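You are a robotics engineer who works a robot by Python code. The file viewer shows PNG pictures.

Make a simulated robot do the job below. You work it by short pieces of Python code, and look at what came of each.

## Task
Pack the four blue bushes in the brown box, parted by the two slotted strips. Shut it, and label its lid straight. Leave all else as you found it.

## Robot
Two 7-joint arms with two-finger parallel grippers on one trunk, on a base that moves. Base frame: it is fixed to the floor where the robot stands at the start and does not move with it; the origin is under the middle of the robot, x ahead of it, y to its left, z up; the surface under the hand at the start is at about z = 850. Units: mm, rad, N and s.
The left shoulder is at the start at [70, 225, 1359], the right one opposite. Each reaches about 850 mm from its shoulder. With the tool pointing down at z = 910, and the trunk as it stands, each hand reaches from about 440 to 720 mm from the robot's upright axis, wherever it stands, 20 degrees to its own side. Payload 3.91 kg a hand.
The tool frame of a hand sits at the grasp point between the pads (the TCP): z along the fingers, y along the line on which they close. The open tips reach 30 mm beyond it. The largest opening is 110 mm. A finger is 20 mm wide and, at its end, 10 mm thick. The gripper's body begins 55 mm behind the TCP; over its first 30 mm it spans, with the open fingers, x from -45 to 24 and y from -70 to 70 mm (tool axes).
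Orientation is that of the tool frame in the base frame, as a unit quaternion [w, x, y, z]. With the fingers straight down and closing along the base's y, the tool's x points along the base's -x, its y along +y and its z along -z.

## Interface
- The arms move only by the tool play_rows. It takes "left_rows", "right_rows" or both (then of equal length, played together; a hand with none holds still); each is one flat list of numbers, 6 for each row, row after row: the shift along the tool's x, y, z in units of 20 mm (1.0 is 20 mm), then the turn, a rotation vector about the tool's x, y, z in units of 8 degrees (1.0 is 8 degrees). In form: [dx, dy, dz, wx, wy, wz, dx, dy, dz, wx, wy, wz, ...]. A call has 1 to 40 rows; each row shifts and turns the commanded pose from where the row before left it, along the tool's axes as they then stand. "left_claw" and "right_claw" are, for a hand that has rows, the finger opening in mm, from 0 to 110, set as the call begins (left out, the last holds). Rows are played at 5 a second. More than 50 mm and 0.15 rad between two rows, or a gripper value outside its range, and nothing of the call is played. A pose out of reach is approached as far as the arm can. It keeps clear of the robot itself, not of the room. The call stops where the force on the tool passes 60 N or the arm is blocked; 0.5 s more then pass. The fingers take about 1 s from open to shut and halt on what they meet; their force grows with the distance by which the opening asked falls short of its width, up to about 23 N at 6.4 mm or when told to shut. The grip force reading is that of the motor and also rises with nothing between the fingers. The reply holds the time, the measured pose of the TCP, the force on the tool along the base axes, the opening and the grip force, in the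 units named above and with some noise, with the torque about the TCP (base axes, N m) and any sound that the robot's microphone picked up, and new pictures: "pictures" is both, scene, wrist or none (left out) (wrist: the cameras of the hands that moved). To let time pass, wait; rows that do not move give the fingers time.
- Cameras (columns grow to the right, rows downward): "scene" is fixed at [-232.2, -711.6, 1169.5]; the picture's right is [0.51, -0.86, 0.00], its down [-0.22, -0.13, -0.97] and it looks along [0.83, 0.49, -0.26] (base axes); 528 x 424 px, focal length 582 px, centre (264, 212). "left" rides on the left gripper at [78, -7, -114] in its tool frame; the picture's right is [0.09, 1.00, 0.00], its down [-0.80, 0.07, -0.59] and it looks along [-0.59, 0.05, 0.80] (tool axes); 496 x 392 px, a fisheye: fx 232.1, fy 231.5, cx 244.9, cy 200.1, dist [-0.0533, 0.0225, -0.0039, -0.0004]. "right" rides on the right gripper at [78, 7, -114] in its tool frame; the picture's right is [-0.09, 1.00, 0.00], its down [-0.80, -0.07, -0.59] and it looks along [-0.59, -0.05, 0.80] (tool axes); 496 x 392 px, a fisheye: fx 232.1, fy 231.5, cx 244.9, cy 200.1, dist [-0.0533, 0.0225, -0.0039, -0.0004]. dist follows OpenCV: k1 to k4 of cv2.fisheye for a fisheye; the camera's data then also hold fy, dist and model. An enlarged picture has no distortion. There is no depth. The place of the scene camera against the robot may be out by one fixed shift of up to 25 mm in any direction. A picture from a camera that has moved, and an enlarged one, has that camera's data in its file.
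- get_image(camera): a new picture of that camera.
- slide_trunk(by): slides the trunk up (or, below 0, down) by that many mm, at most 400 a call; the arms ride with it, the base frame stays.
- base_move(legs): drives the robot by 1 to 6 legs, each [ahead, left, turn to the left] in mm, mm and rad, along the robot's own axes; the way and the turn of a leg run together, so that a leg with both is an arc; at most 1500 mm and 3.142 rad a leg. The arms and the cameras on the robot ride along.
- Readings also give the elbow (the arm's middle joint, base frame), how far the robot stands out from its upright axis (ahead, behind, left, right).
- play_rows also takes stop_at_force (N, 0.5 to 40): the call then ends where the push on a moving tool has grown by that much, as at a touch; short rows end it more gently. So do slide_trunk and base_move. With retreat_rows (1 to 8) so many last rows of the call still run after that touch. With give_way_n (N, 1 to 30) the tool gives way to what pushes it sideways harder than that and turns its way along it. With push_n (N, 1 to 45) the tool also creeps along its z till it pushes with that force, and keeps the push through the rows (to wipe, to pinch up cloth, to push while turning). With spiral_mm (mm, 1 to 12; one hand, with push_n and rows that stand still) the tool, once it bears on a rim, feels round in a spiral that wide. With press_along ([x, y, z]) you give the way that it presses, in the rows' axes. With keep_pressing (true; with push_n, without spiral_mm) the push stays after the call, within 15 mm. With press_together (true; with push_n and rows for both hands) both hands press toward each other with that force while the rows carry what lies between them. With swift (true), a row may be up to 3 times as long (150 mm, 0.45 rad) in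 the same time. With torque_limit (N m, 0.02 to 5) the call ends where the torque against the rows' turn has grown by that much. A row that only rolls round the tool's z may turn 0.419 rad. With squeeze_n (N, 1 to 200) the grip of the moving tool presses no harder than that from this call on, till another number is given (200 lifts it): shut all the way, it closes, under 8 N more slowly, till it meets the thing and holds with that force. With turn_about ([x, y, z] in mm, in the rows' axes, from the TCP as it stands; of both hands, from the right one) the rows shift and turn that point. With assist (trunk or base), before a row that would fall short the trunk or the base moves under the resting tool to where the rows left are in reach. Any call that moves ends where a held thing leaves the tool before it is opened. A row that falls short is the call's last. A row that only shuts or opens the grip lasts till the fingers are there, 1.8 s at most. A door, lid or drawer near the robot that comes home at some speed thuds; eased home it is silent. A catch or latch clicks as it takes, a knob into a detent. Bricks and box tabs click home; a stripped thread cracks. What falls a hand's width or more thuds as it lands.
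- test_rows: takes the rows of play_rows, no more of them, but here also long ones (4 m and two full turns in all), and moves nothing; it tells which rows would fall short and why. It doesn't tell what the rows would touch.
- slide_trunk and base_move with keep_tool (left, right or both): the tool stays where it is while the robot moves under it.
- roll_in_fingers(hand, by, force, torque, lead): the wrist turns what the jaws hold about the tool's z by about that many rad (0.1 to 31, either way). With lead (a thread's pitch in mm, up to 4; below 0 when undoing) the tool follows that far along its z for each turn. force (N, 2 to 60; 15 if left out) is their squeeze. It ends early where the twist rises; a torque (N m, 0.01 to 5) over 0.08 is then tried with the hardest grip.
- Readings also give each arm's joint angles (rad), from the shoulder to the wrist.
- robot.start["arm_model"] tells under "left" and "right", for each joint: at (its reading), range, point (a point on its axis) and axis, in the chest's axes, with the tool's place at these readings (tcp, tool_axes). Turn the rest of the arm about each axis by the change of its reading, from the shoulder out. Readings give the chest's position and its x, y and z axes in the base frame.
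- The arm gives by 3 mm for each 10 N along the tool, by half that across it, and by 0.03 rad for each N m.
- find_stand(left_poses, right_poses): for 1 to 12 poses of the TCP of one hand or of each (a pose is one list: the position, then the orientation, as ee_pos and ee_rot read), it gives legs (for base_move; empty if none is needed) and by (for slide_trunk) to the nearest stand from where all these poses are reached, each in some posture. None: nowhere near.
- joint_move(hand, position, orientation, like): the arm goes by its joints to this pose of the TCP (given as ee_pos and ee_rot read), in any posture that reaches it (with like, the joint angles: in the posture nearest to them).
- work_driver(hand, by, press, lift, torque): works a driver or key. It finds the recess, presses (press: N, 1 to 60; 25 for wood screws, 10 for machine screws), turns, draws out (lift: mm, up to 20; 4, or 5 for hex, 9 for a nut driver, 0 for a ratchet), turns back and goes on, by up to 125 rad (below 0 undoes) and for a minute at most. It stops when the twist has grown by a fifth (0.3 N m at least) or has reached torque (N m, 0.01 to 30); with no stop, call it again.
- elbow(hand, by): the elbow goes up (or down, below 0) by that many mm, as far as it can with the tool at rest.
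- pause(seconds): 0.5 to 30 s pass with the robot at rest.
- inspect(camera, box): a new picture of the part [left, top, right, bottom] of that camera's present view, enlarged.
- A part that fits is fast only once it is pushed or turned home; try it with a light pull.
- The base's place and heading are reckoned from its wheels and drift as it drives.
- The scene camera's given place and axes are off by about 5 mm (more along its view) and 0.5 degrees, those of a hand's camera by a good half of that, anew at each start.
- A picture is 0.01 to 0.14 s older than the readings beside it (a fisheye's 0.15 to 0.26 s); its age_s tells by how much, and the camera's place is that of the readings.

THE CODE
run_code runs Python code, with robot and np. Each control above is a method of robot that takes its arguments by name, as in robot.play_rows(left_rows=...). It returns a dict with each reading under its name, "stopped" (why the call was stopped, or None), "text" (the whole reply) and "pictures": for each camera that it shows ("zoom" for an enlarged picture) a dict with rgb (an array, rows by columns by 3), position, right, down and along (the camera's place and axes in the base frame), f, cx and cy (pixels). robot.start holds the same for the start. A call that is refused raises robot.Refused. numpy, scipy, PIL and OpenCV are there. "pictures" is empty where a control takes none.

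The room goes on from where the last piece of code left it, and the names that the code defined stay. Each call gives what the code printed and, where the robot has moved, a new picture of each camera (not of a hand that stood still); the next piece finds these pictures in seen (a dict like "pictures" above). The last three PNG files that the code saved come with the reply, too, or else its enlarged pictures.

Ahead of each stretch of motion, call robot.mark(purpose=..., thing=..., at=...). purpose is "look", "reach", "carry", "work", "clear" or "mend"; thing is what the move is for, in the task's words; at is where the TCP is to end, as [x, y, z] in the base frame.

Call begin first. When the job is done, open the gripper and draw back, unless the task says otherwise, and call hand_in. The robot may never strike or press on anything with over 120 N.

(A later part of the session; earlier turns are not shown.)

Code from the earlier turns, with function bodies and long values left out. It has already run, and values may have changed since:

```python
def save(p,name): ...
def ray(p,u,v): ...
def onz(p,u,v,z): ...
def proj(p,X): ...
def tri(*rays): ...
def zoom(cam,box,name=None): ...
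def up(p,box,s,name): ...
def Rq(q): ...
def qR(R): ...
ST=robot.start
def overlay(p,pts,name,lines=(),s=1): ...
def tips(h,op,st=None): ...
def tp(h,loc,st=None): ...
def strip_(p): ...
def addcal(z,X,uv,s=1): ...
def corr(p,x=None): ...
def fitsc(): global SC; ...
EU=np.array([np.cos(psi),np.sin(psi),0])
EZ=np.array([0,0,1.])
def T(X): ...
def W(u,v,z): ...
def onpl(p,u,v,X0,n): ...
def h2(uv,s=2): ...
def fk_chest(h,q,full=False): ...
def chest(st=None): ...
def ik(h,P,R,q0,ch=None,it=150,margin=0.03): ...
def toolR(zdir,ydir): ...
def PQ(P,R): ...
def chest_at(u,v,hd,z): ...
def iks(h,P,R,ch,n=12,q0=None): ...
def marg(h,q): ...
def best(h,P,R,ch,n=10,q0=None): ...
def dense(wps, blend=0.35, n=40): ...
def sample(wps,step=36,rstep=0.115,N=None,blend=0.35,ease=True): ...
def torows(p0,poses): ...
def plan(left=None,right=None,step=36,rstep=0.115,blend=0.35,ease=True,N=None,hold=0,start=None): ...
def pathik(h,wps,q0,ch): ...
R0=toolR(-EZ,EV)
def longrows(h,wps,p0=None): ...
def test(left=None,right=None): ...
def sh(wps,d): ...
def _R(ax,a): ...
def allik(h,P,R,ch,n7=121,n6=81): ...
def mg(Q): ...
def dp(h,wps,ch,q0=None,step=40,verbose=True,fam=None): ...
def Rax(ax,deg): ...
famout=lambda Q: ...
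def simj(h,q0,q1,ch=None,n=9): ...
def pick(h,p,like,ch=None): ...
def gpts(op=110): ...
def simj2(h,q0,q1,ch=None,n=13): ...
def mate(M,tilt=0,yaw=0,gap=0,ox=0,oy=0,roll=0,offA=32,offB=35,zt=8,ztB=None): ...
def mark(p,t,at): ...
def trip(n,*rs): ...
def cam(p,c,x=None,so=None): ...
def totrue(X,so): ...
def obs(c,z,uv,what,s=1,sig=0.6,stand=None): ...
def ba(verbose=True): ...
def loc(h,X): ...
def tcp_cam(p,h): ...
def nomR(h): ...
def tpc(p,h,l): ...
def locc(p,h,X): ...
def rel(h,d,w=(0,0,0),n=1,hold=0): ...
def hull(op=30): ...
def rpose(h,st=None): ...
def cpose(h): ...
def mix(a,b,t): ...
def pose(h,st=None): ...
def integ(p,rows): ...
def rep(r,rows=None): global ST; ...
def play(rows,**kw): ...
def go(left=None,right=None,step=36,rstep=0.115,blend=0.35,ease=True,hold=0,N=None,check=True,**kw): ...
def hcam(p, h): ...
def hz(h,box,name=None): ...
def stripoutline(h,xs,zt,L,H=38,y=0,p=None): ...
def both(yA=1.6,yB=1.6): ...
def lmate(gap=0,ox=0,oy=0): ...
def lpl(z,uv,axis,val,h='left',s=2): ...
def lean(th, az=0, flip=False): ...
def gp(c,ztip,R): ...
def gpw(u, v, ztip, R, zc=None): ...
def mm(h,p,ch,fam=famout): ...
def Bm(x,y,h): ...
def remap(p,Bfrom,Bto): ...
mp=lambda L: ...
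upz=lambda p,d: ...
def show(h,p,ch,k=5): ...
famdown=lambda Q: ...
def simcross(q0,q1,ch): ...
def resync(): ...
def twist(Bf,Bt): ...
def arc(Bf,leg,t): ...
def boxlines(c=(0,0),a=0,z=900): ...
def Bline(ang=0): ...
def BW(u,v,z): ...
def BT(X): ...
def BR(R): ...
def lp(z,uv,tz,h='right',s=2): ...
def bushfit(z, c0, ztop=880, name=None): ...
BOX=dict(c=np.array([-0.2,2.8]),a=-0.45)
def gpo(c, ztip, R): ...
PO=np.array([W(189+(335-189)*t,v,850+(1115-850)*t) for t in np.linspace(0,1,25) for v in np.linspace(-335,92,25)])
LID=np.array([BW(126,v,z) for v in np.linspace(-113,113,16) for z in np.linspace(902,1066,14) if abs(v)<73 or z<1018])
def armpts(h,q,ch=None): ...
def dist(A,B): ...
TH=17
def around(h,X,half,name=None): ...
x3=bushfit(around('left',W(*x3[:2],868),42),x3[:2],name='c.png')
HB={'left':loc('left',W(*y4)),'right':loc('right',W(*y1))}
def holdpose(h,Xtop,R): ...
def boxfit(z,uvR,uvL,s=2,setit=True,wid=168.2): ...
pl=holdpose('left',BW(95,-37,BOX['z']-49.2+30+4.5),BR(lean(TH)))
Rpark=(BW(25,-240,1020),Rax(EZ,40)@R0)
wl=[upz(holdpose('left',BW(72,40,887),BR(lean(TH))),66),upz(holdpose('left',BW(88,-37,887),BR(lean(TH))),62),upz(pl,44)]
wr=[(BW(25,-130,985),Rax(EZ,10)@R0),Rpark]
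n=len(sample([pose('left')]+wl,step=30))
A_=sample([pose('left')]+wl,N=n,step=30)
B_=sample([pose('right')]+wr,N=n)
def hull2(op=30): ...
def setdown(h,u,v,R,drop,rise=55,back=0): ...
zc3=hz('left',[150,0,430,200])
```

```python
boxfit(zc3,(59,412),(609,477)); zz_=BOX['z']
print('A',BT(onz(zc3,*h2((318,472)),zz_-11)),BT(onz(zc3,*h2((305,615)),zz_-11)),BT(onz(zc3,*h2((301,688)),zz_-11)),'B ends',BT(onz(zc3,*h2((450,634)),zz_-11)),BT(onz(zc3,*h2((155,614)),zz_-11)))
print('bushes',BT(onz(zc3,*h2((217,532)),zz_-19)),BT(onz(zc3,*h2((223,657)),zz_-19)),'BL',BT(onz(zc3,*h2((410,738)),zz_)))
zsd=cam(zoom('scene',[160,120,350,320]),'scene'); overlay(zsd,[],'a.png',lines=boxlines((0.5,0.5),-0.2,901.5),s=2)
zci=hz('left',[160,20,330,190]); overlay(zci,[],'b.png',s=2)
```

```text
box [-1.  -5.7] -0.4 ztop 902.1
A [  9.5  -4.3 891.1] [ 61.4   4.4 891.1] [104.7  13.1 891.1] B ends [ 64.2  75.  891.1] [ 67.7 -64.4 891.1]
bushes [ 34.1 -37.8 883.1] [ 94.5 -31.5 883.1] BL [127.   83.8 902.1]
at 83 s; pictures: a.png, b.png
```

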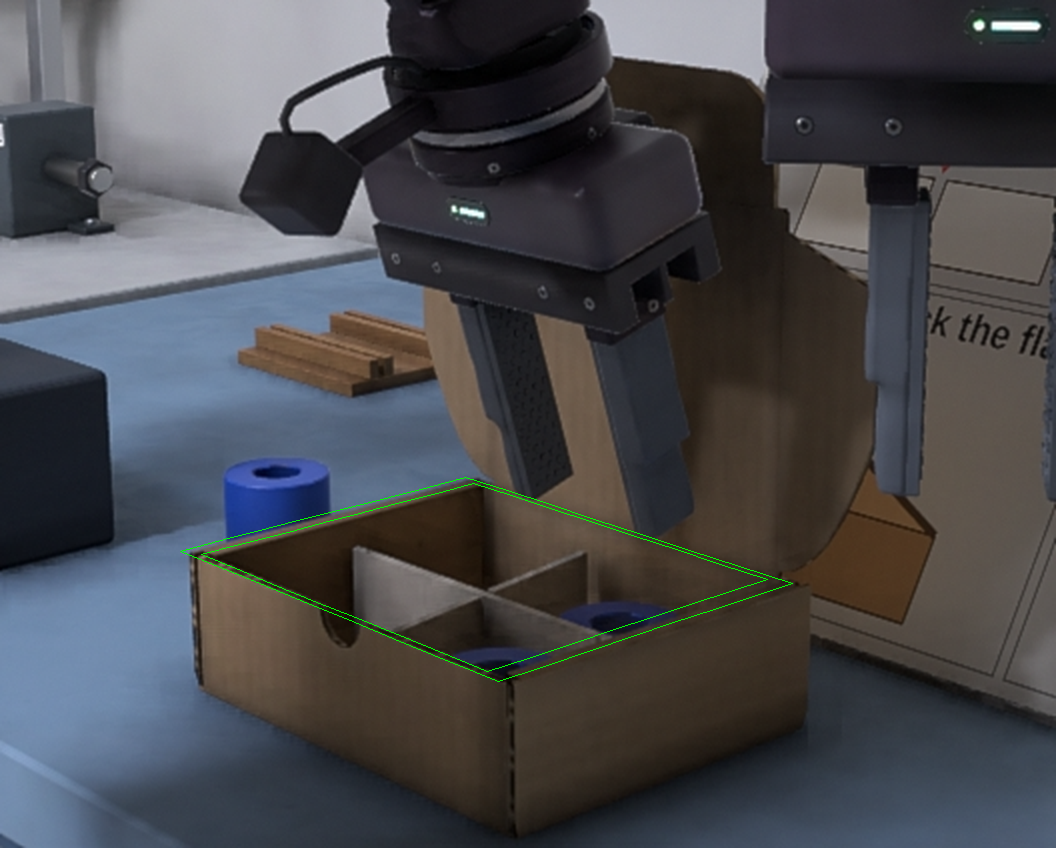

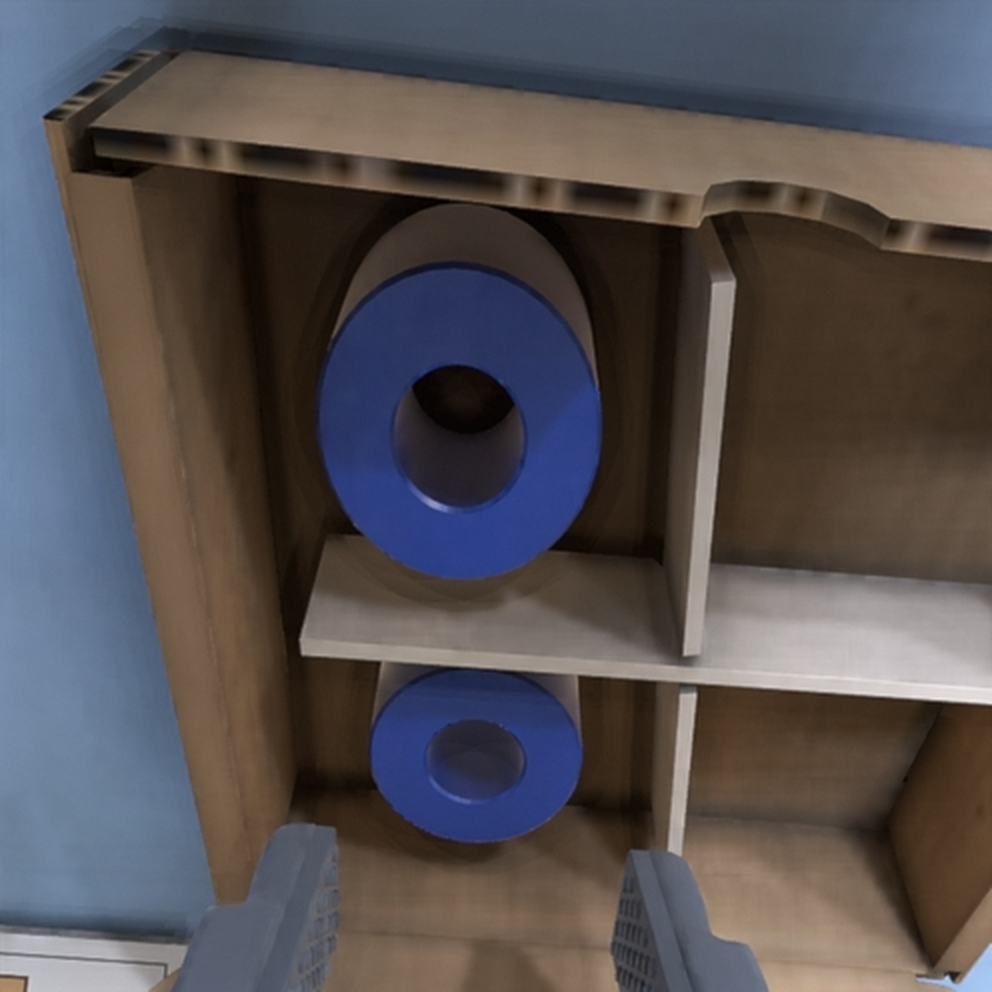

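```python
BOX['z']=901.5
Rm=BR(lean(4)); pm=gpo(BW(44,0.5,0),884,Rm)
mark('mend','cross of strips',pm[0])
go(left=[upz(pm,26),pm],step=14,left_claw=22,hold=1)
zci=hz('left',[130,60,370,230]); overlay(zci,[],'a.png',lines=boxlines(BOX['c'],BOX['a'],BOX['z']),s=2)
```

```text
t 84.7 stopped None
  left T [ 41.2  -5.3 913.8] dev 0.9 z [0.07, -0.001, -0.998] y [0.007, 1.0, -0.0] F [0.5 0.  1. ] open 21.5 grip 0.1 q [-0.16, 0.35, -0.87, 1.88, -0.37, -1.46, 1.39]
at 85 s; pictures: scene, left, a.png
```

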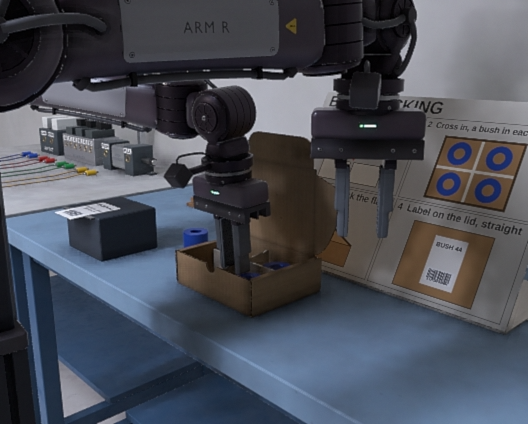

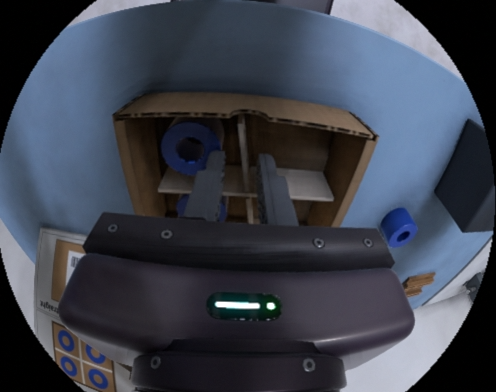

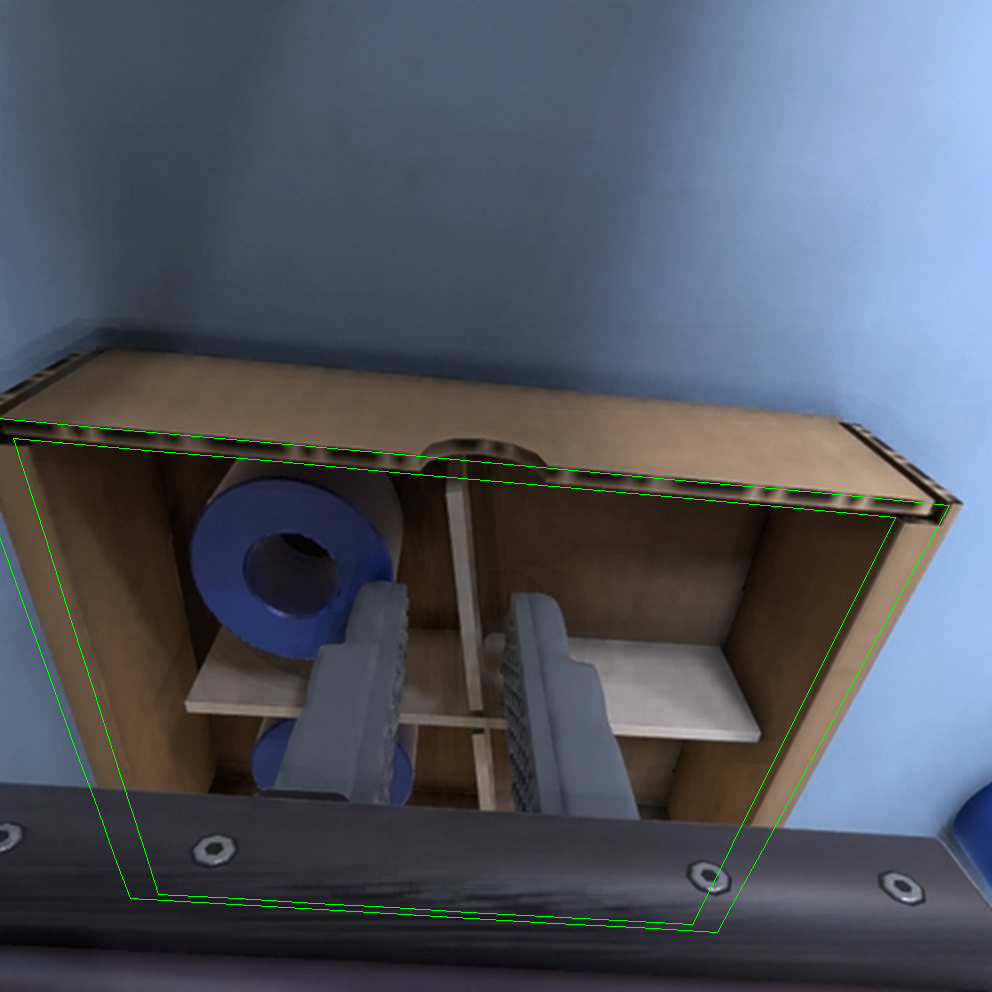

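```python
zci2=hz('left',[105,85,390,215]); overlay(zci2,[],'a.png',s=2)
for z in (900,901.5,903):
    print(z,[BT(onz(zci,*h2(uv),z))[:2].round(1).tolist() for uv in [(28,445),(130,785),(903,522),(750,822),(963,503)]],'B',[BT(onz(zci,*h2(uv),z-11))[:2].round(1).tolist() for uv in [(186,708),(760,737)]],'A',[BT(onz(zci,*h2(uv),z-11))[:2].round(1).tolist() for uv in [(455,492),(477,710)]])
print(BT(tp('left',[0,0,26])))
```

```text
900 [[4.5, -74.3], [84.9, -74.9], [4.3, 78.2], [83.6, 78.0], [-0.0, 87.0]] B [[68.7, -62.2], [64.9, 77.3]] A [[10.5, -2.1], [62.9, 7.2]]
901.5 [[3.9, -73.4], [83.4, -74.0], [3.7, 77.2], [82.1, 77.1], [-0.6, 85.9]] B [[67.5, -61.5], [63.7, 76.4]] A [[9.9, -2.1], [61.7, 7.0]]
903 [[3.3, -72.6], [81.8, -73.1], [3.1, 76.2], [80.5, 76.1], [-1.1, 84.8]] B [[66.2, -60.9], [62.5, 75.5]] A [[9.3, -2.1], [60.5, 6.9]]
[ 44.    0.7 887.8]
at 85 s; pictures: a.png
```

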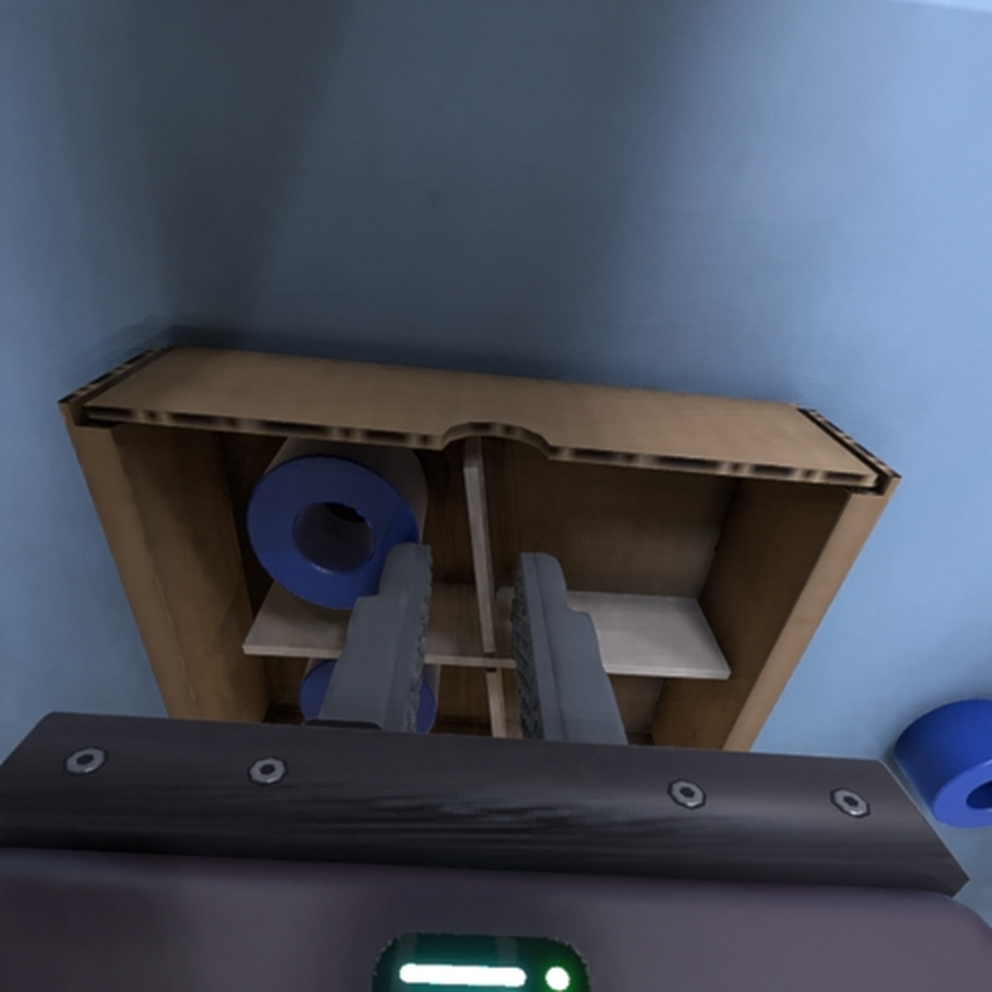

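```python
BOX['c']=BOX['c']+[-0.5,1.7]
play(dict(left_rows=rel('left',[0,1.0,0],hold=2)),left_claw=0)
zci2=hz('left',[105,85,390,215]); overlay(zci2,[],'a.png',s=2)
```

```text
t 85.4 stopped None
  left T [ 41.4  -4.4 913.9] dev 0.8 z [0.07, -0.001, -0.998] y [0.007, 1.0, -0.0] F [-0.6  0.9 -0.3] open 2.4 grip 22.6 q [-0.16, 0.35, -0.86, 1.88, -0.37, -1.46, 1.38]
at 85 s; pictures: scene, left, a.png
```

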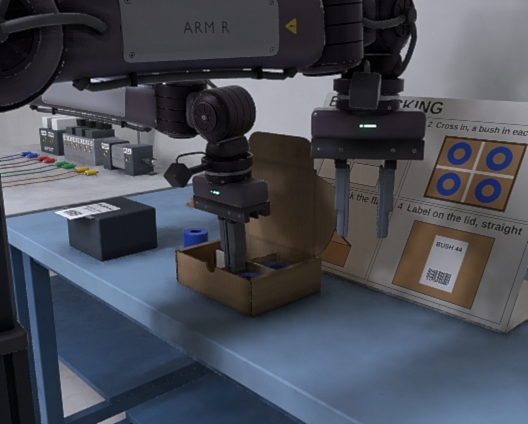

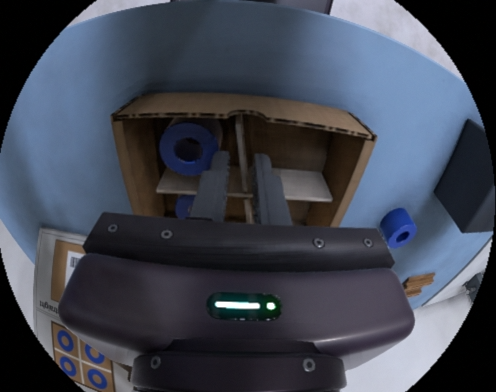

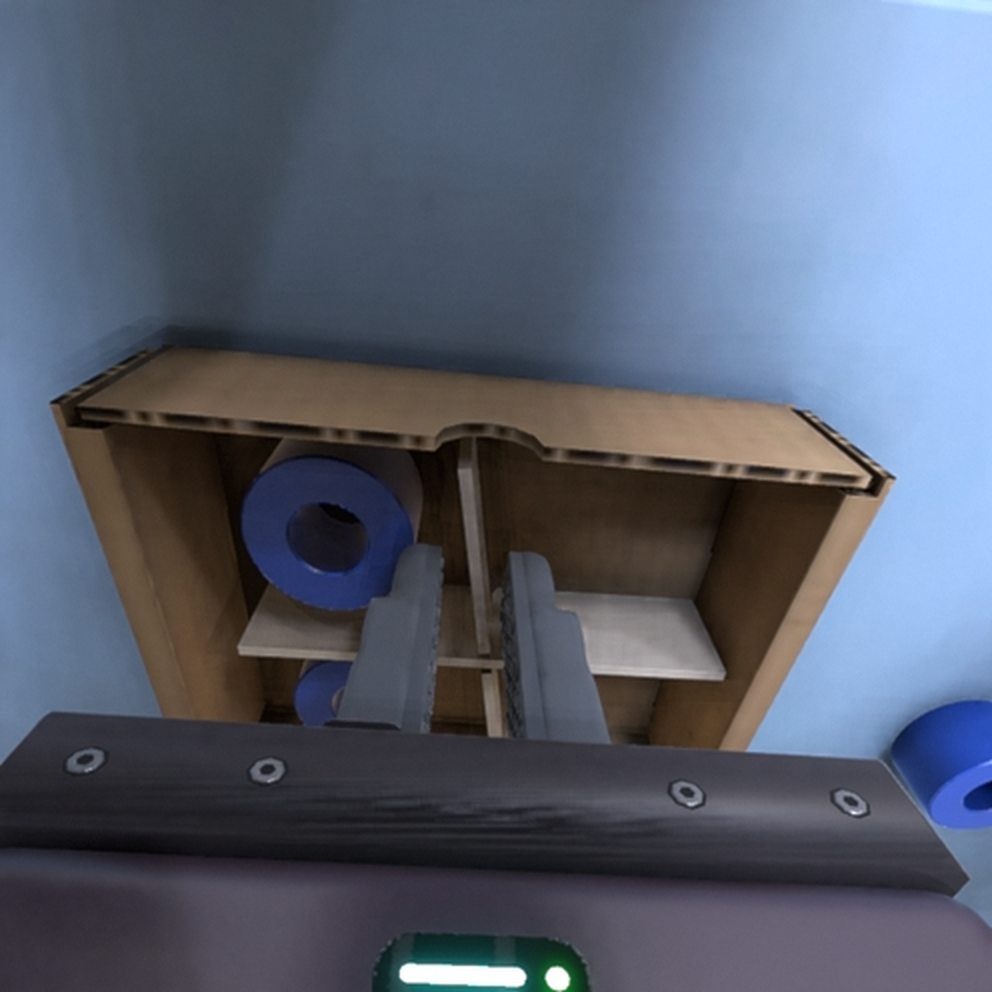

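```python
def settle(t=0.5):
    global ST
    r=robot.pause(seconds=t); ST={**ST,**r}; return r
settle()
zci2=hz('left',[105,85,390,215]); overlay(zci2,[],'a.png',s=2)
zsd=cam(zoom('scene',[170,225,330,320]),'scene'); overlay(zsd,[],'b.png',s=2)
```

```text
at 86 s; pictures: scene, a.png, b.png
```

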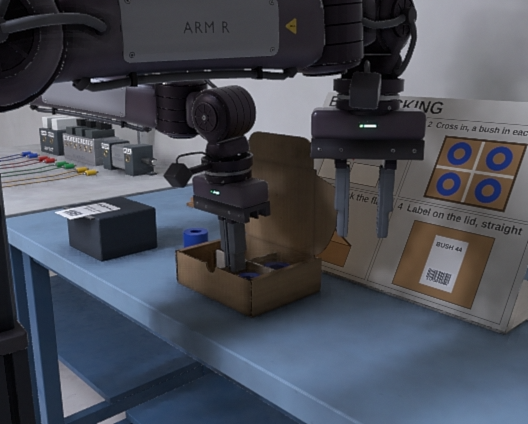

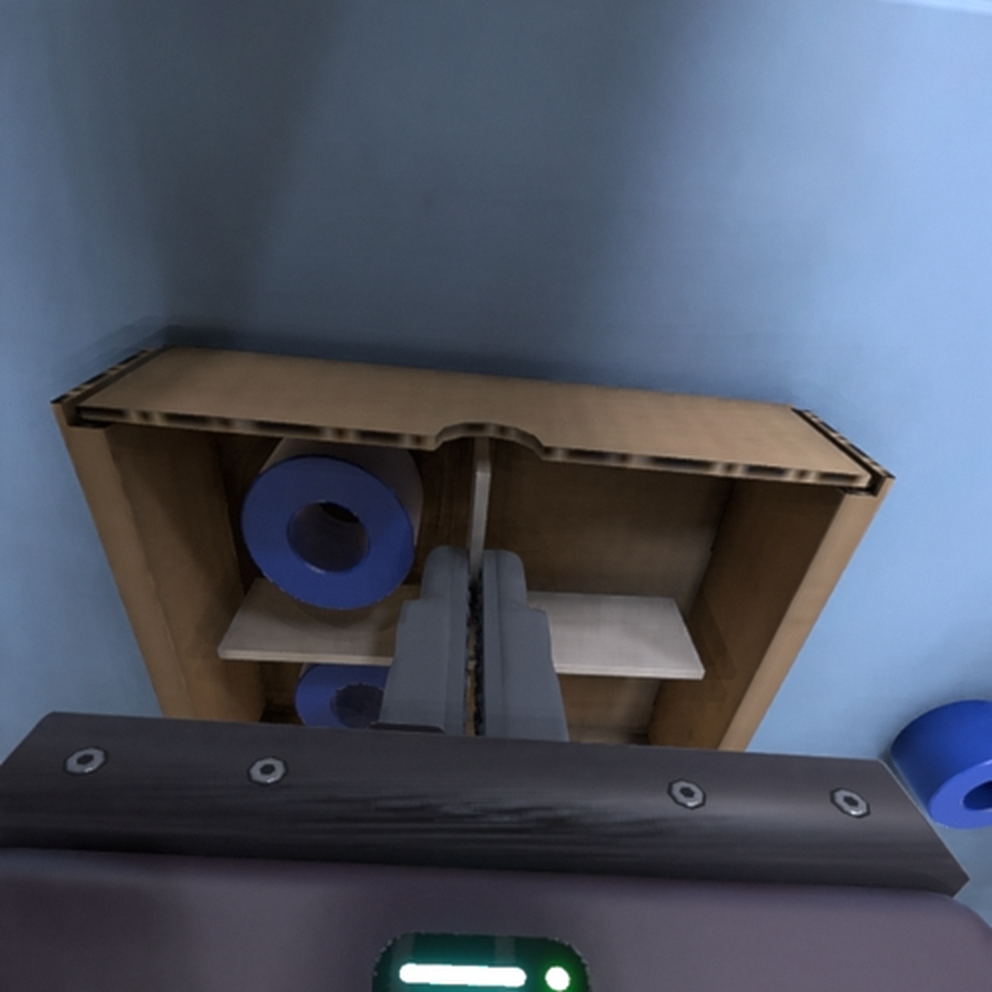

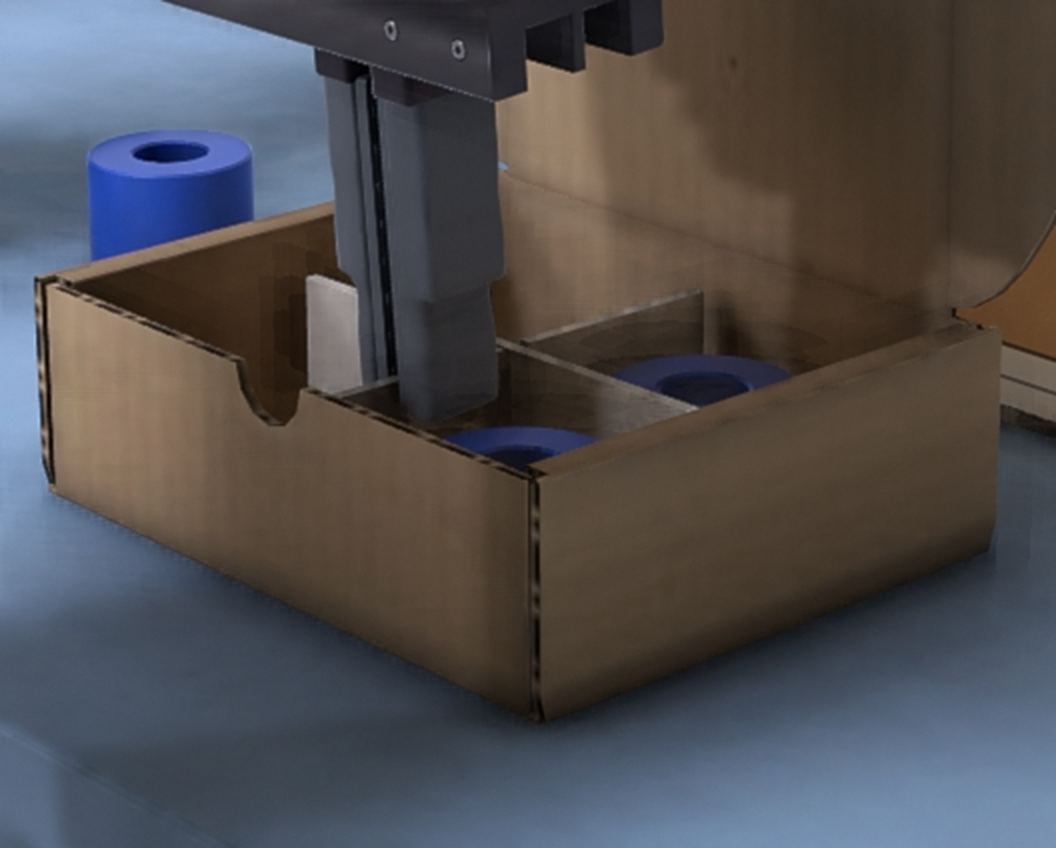

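```python
boxfit(zci2,(51,402),(895,478)); z=BOX['z']
print([BT(onz(zci2,*h2(uv),z))[:2].round(1).tolist() for uv in [(104,428),(188,715),(846,493),(720,745)]],'B',[BT(onz(zci2,*h2(uv),z-11))[:2].round(1).tolist() for uv in [(219,656),(704,675)]],'A',[BT(onz(zci2,*h2(uv),z-11))[:2].round(1).tolist() for uv in [(483,473),(476,560)]])
print('floor',[BT(onz(zci2,*h2(uv),z-49))[:2].round(1).tolist() for uv in [(214,435),(246,590),(734,484),(697,600)]],'B bottom',[BT(onz(zci2,*h2(uv),z-49))[:2].round(1).tolist() for uv in [(256,579),(674,598)]])
```

```text
box [-0.8 -4. ] -0.34 ztop 901.4
[[4.2, -75.5], [83.6, -77.2], [4.0, 75.6], [81.6, 75.7]] B [[70.3, -69.7], [64.6, 68.3]] A [[11.0, -0.2], [33.2, 0.0]]
floor [[22.4, -74.4], [73.2, -74.0], [23.2, 74.1], [63.4, 76.1]] B bottom [[68.6, -70.0], [63.4, 68.2]]
at 86 s; pictures: none, as the robot has not moved
```

```python
play(dict(left_rows=rel('left',[0,0.7,0],hold=1)))
mark('clear','cross of strips',tp('left',[0,0,-40]))
play(dict(left_rows=[0.]*6*2+rel('left',[0,0,-6])+rel('left',[0,0,-16])+rel('left',[0,0,-18])),left_claw=14)
g3=gpo(W(*x3[:2],0),869,lean(TH,0))
wl=[(W(40,215,972),lean(10)),upz(g3,70),upz(g3,45)]
A_=sample([pose('left')]+wl,blend=0.25); print([int(dist(P+hull2(70)@R.T,np.vstack([LID,PO]))) for P,R in A_])
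wl=[(W(40,235,985),lean(10)),upz(g3,70),upz(g3,45)]
A_=sample([pose('left')]+wl,blend=0.25); print([int(dist(P+hull2(70)@R.T,np.vstack([LID,PO]))) for P,R in A_]); print([T(P).round().tolist() for P,R in A_])
```

```text
t 86.4 stopped None
  left T [ 41.5  -3.7 913.9] dev 0.3 z [0.071, -0.0, -0.997] y [0.007, 1.0, 0.0] F [-0.  -0.2  0.5] open 1.9 grip 22.8 q [-0.16, 0.35, -0.87, 1.88, -0.37, -1.46, 1.38]
t 88.4 stopped None
  left T [ 38.3  -3.5 953.5] dev 1.8 z [0.071, -0.001, -0.997] y [0.007, 1.0, -0.0] F [ 0.1 -0.3  0. ] open 13.9 grip 0.1 q [-0.22, 0.32, -0.8, 2.0, -0.39, -1.57, 1.34]
[47, 48, 49, 51, 55, 64, 56, 39, 38, 39, 50, 76, 72, 74, 77, 80, 87, 103, 116, 120]
[47, 48, 49, 51, 58, 70, 69, 59, 55, 56, 59, 79, 83, 81, 82, 84, 89, 103, 116, 120]
[[38.0, 9.0, 955.0], [39.0, 34.0, 958.0], [39.0, 69.0, 963.0], [39.0, 104.0, 968.0], [39.0, 139.0, 972.0], [40.0, 174.0, 977.0], [50.0, 207.0, 981.0], [78.0, 228.0, 982.0], [112.0, 236.0, 982.0], [147.0, 239.0, 980.0], [183.0, 241.0, 979.0], [218.0, 242.0, 977.0], [253.0, 244.0, 976.0], [288.0, 245.0, 974.0], [324.0, 247.0, 973.0], [359.0, 248.0, 971.0], [394.0, 250.0, 969.0], [429.0, 251.0, 966.0], [447.0, 252.0, 955.0], [447.0, 252.0, 943.0]]
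at 88 s; pictures: scene, left
```

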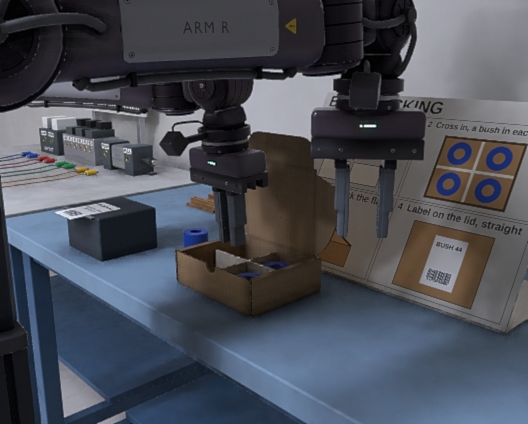

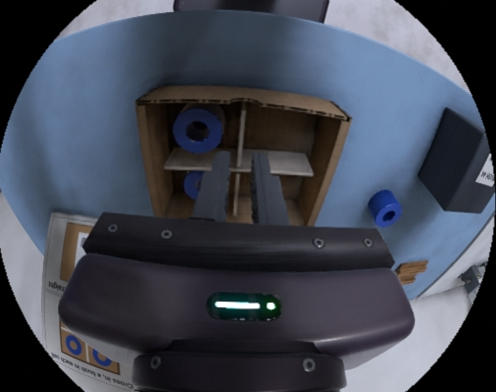

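```python
mark('reach','blue bush',g3[0])
go(left=wl,blend=0.25,left_claw=66,hold=2)
x3=bushfit(around('left',W(*x3[:2],868),42),x3[:2],name='a.png')
g3=gpo(W(*x3[:2],0),x3[2]-9.5,lean(TH,0))
if abs(x3[2]-879.5)<2.5:
    go(left=[g3],step=18)
    play(dict(left_rows=[0.]*6),left_claw=0); settle()
    y3=bushfit(around('left',W(*x3[:2],868),55),x3[:2],name='b.png'); HB['left']=loc('left',W(*y3)); print(HB)
```

```text
t 93.4 stopped None
  left T [447.7 251.8 942.8] dev 1.2 z [0.292, -0.001, -0.956] y [0.0, 1.0, -0.001] F [ 0.1  0.1 -0.4] open 66.4 grip 0.0 q [0.49, 0.25, -0.01, 0.98, -0.51, -1.12, 0.53]
bush [455.5 249.9 877.7] median px 0.4
t 95.0 stopped None
  left T [448.2 249.5 897.3] dev 2.4 z [0.293, 0.001, -0.956] y [-0.0, 1.0, 0.001] F [-0.5  0.3 -0.6] open 66.4 grip 0.1 q [0.53, 0.25, -0.1, 0.8, -0.41, -0.97, 0.48]
t 96.7 stopped None
  left T [448.3 249.2 897.8] dev 1.7 z [0.293, 0.001, -0.956] y [-0.001, 1.0, 0.001] F [0.4 0.6 0.3] open 42.6 grip 23.9 q [0.52, 0.25, -0.09, 0.8, -0.41, -0.97, 0.48]
bush [455.2 249.1 878.7] median px 0.6
{'left': array([-1.1, -0.1, 20.2]), 'right': array([-1.9, -0.1, 18.7])}
at 97 s; pictures: scene, left, a.png, b.png
```

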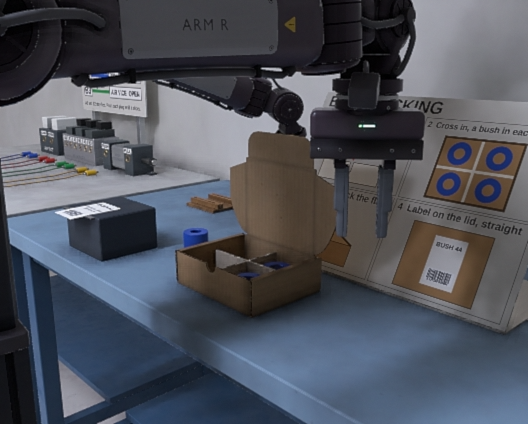

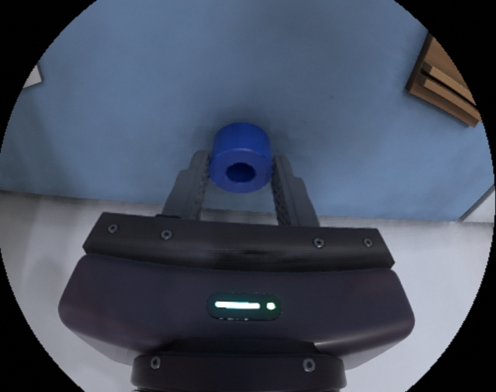

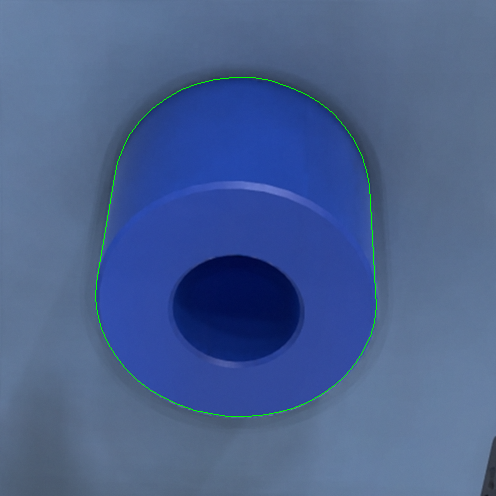

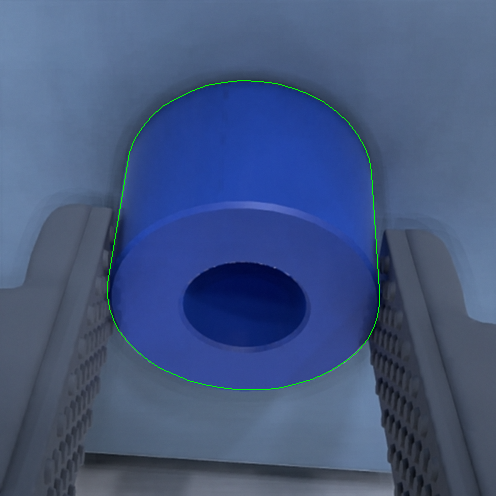

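```python
pl=holdpose('left',BW(95,38.4,888.8),BR(lean(TH)))
P,R=pose('left')
wl=[(P+[0,0,62]-15*EU,R),(W(50,225,990),lean(TH)),upz(holdpose('left',BW(80,38.4,888.8),BR(lean(TH))),56),upz(pl,36)]
A_=sample([pose('left')]+wl,blend=0.3); print([int(dist(P+hull2(44)@R.T,np.vstack([LID,PO]))) for P,R in A_]); print([BT(P+R@HB['left']).round().tolist() for P,R in A_[-9:]])
mark('carry','blue bush',pl[0])
go(left=wl,blend=0.3,hold=3)
zc3=hz('left',[60,0,320,215]); overlay(zc3,[],'c.png',lines=boxlines(BOX['c'],BOX['a'],BOX['z']),s=2)
```

```text
[128, 116, 97, 83, 80, 77, 75, 80, 67, 48, 50, 48, 56, 61, 49, 45, 36, 30, 21, 14]
[[116.0, 229.0, 966.0], [85.0, 216.0, 967.0], [64.0, 189.0, 965.0], [65.0, 156.0, 961.0], [70.0, 122.0, 956.0], [74.0, 88.0, 952.0], [79.0, 55.0, 946.0], [88.0, 38.0, 934.0], [95.0, 38.0, 925.0]]
t 102.7 stopped None
  left T [ 87.7  33.9 943.3] dev 1.7 z [0.293, -0.0, -0.956] y [0.006, 1.0, 0.001] F [-1.2 -0.5 -0.4] open 42.6 grip 23.4 q [0.01, 0.58, -1.16, 2.01, 0.34, -1.39, 0.99]
at 103 s; pictures: scene, left, c.png
```

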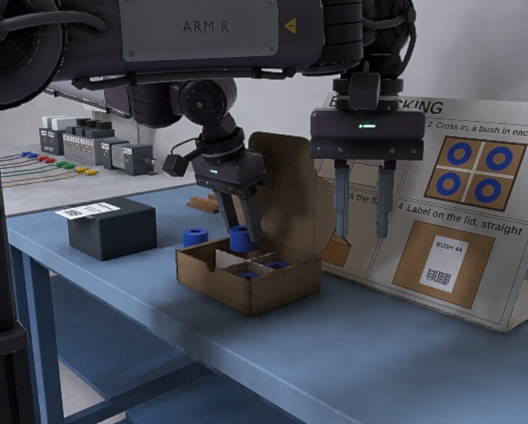

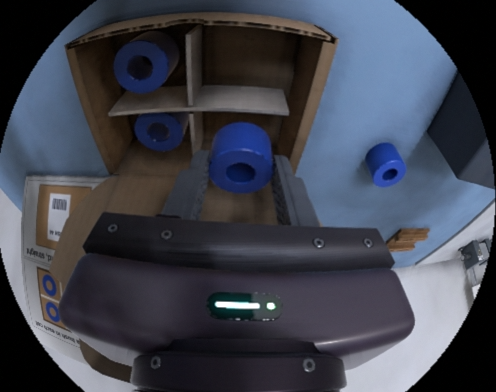

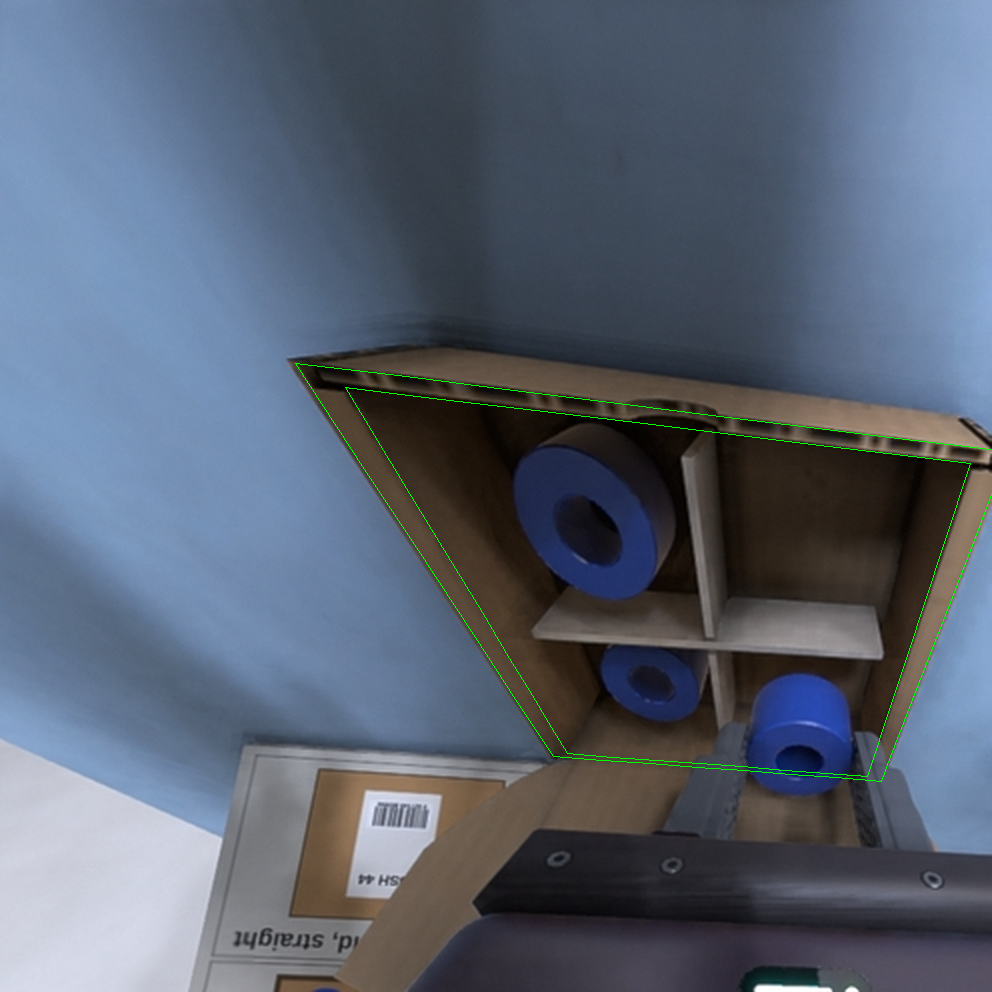

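```python
z=BOX['z']; print('A',[BT(onz(zc3,*h2(uv),z-11))[:2].round(1).tolist() for uv in [(690,457),(710,637),(722,725)]],'wall',[BT(onz(zc3,*h2(uv),z))[:2].round(1).tolist() for uv in [(972,468),(345,390),(288,360)]])
r=go(left=[pl],step=12,stop_at_force=5); print(BT(tp('left',HB['left'])))
zs_a=zoom('scene',[170,225,330,320],'a.png')
if not r['stopped']:
    mark('clear','blue bush',upz(pl,50)[0])
    play(dict(left_rows=[0.]*6),left_claw=50.5)
    zs_b=zoom('scene',[170,225,330,320],'b.png')
    P,R=pose('left'); go(left=[(P+[0,0,45]-8*EU,R)],step=18,hold=2)
    zc3=hz('left',[50,0,350,215]); overlay(zc3,[],'c.png',lines=boxlines(BOX['c'],BOX['a'],BOX['z']),s=2)
```

```text
A [[10.5, 0.9], [63.5, 0.1], [108.8, 0.5]] wall [[3.8, 76.2], [3.5, -76.0], [-0.4, -85.0]]
t 104.7 stopped None
  left T [ 87.6  34.1 907.9] dev 0.7 z [0.293, -0.0, -0.956] y [0.006, 1.0, 0.001] F [ 0.   0.6 -0.8] open 42.6 grip 22.9 q [-0.01, 0.55, -1.15, 1.9, 0.33, -1.3, 0.99]
[ 95.1  38.6 888.9]
t 105.4 stopped None
  left T [ 87.6  34.2 907.7] dev 0.7 z [0.293, 0.001, -0.956] y [0.005, 1.0, 0.002] F [0.4 0.2 0.5] open 50.5 grip 0.0 q [-0.02, 0.55, -1.15, 1.9, 0.33, -1.29, 0.99]
t 106.9 stopped None
  left T [ 79.4  34.2 952.8] dev 0.6 z [0.293, 0.001, -0.956] y [0.005, 1.0, 0.003] F [ 0.3 -0.2 -0.1] open 50.5 grip 0.2 q [0.04, 0.61, -1.21, 2.05, 0.38, -1.42, 1.0]
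at 107 s; pictures: scene, left, a.png, b.png, c.png
```

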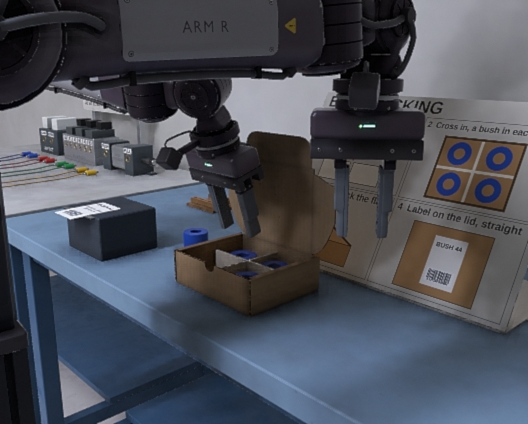

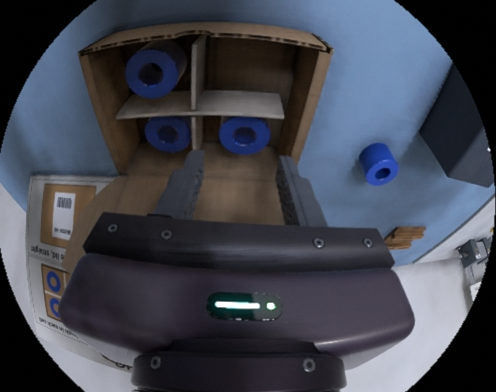

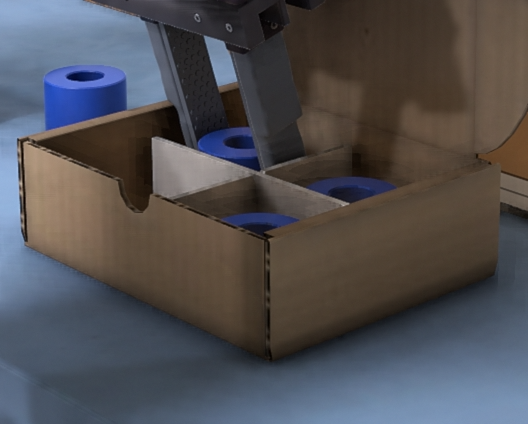

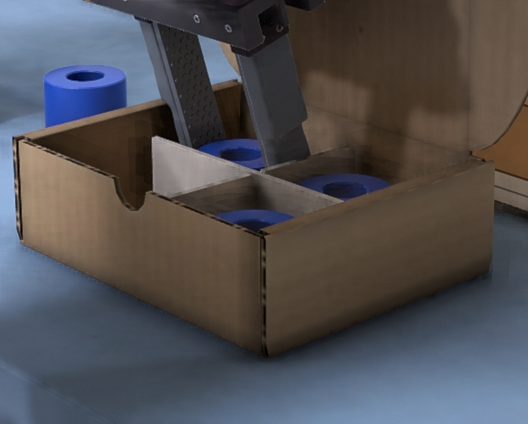

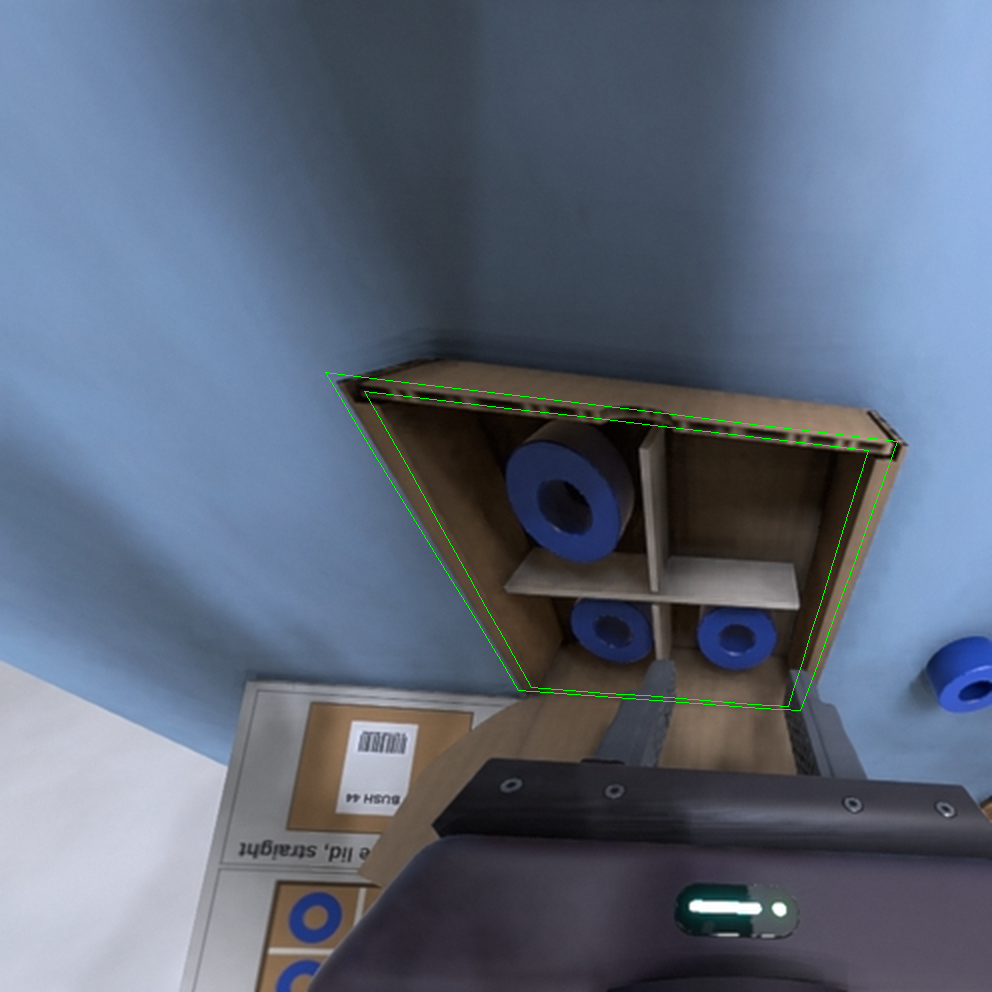

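```python
boxfit(zc3,(336,382),(908,445)); z=BOX['z']
print('A',[BT(onz(zc3,*h2(uv),z-11))[:2].round(1).tolist() for uv in [(645,449),(654,590),(659,655)]],'B',[BT(onz(zc3,*h2(uv),z-11))[:2].round(1).tolist() for uv in [(505,588),(799,607)]])
x2=bushfit(around('left',W(123,198,868),35),(123,198),name='a.png')
g2=gpo(W(*x2[:2],0),870,lean(3))
wl=[(W(55,110,965),lean(10)),(W(55,205,965),lean(5)),upz(g2,40)]
for az in (0,):
    A_=sample([pose('left')]+wl,blend=0.4); LID=np.array([BW(126,v,z) for v in np.linspace(-113,113,16) for z in np.linspace(902,1066,14) if abs(v)<73 or z<1018])
    print([int(dist(P+hull2(66)@R.T,LID)) for P,R in A_+[g2]]); print([T(P).round().tolist() for P,R in A_])
```

```text
box [ 0.1 -1.3] 0.03 ztop 902.5
A [[10.8, -0.1], [62.7, -2.8], [101.5, -4.4]] B [[68.4, -72.2], [64.9, 65.8]]
bush [124.8 197.5 877.3] median px 0.3
[25, 29, 36, 42, 48, 47, 24, 17, 23, 20]
[[76.0, 45.0, 955.0], [69.0, 67.0, 958.0], [60.0, 98.0, 963.0], [56.0, 131.0, 965.0], [55.0, 164.0, 965.0], [62.0, 195.0, 962.0], [91.0, 201.0, 952.0], [113.0, 199.0, 944.0], [123.0, 197.0, 940.0]]
at 107 s; pictures: a.png
```

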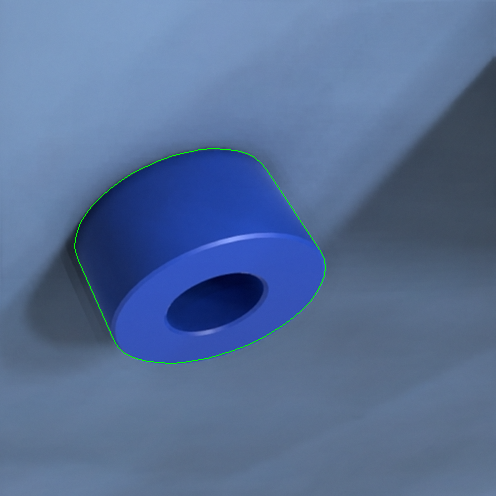

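```python
BOX['z']=901.5
wl=[(W(52,120,968),lean(10)),(W(62,203,972),lean(6)),upz(g2,66),upz(g2,40)]
A_=sample([pose('left')]+wl,blend=0.4); print([int(dist(P+hull2(66)@R.T,LID)) for P,R in A_+[g2]])
mark('reach','blue bush',g2[0])
go(left=wl,blend=0.4,step=32,left_claw=64,hold=2)
x2=bushfit(around('left',W(*x2[:2],868),42),x2[:2],name='a.png')
g2=gpo(W(*x2[:2],0),x2[2]-8.5,lean(3))
if abs(x2[2]-879)<2.5:
    go(left=[g2],step=18)
    play(dict(left_rows=[0.]*6),left_claw=0); settle()
    y2=bushfit(around('left',W(*x2[:2],868),55),x2[:2],name='b.png'); HB['left']=loc('left',W(*y2)); print(HB)
```

```text
[25, 30, 38, 44, 52, 39, 17, 23, 23, 20]
t 109.4 stopped None
  left T [123.1 197.7 939.7] dev 1.5 z [0.052, -0.001, -0.999] y [0.001, 1.0, -0.001] F [-0.5 -0.7  0.5] open 63.7 grip 0.0 q [-0.51, -0.01, 0.05, 2.04, -0.13, -1.48, 0.18]
bush [125.6 196.9 879.9] median px 0.3
t 110.7 stopped None
  left T [124.1 197.  901.2] dev 0.5 z [0.052, -0.001, -0.999] y [0.0, 1.0, -0.001] F [1.1 0.1 0.2] open 63.7 grip 0.0 q [-0.49, 0.01, 0.03, 1.92, -0.12, -1.38, 0.2]
t 111.9 stopped None
  left T [124.1 197.  901.2] dev 0.2 z [0.051, -0.002, -0.999] y [0.0, 1.0, -0.002] F [-0.   0.5  1.5] open 43.0 grip 23.0 q [-0.48, 0.01, 0.03, 1.92, -0.12, -1.38, 0.19]
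bush [123.7 197.  879.6] median px 0.6
{'left': array([ 1.6,  0. , 21.6]), 'right': array([-1.9, -0.1, 18.7])}
at 112 s; pictures: scene, left, a.png, b.png
```

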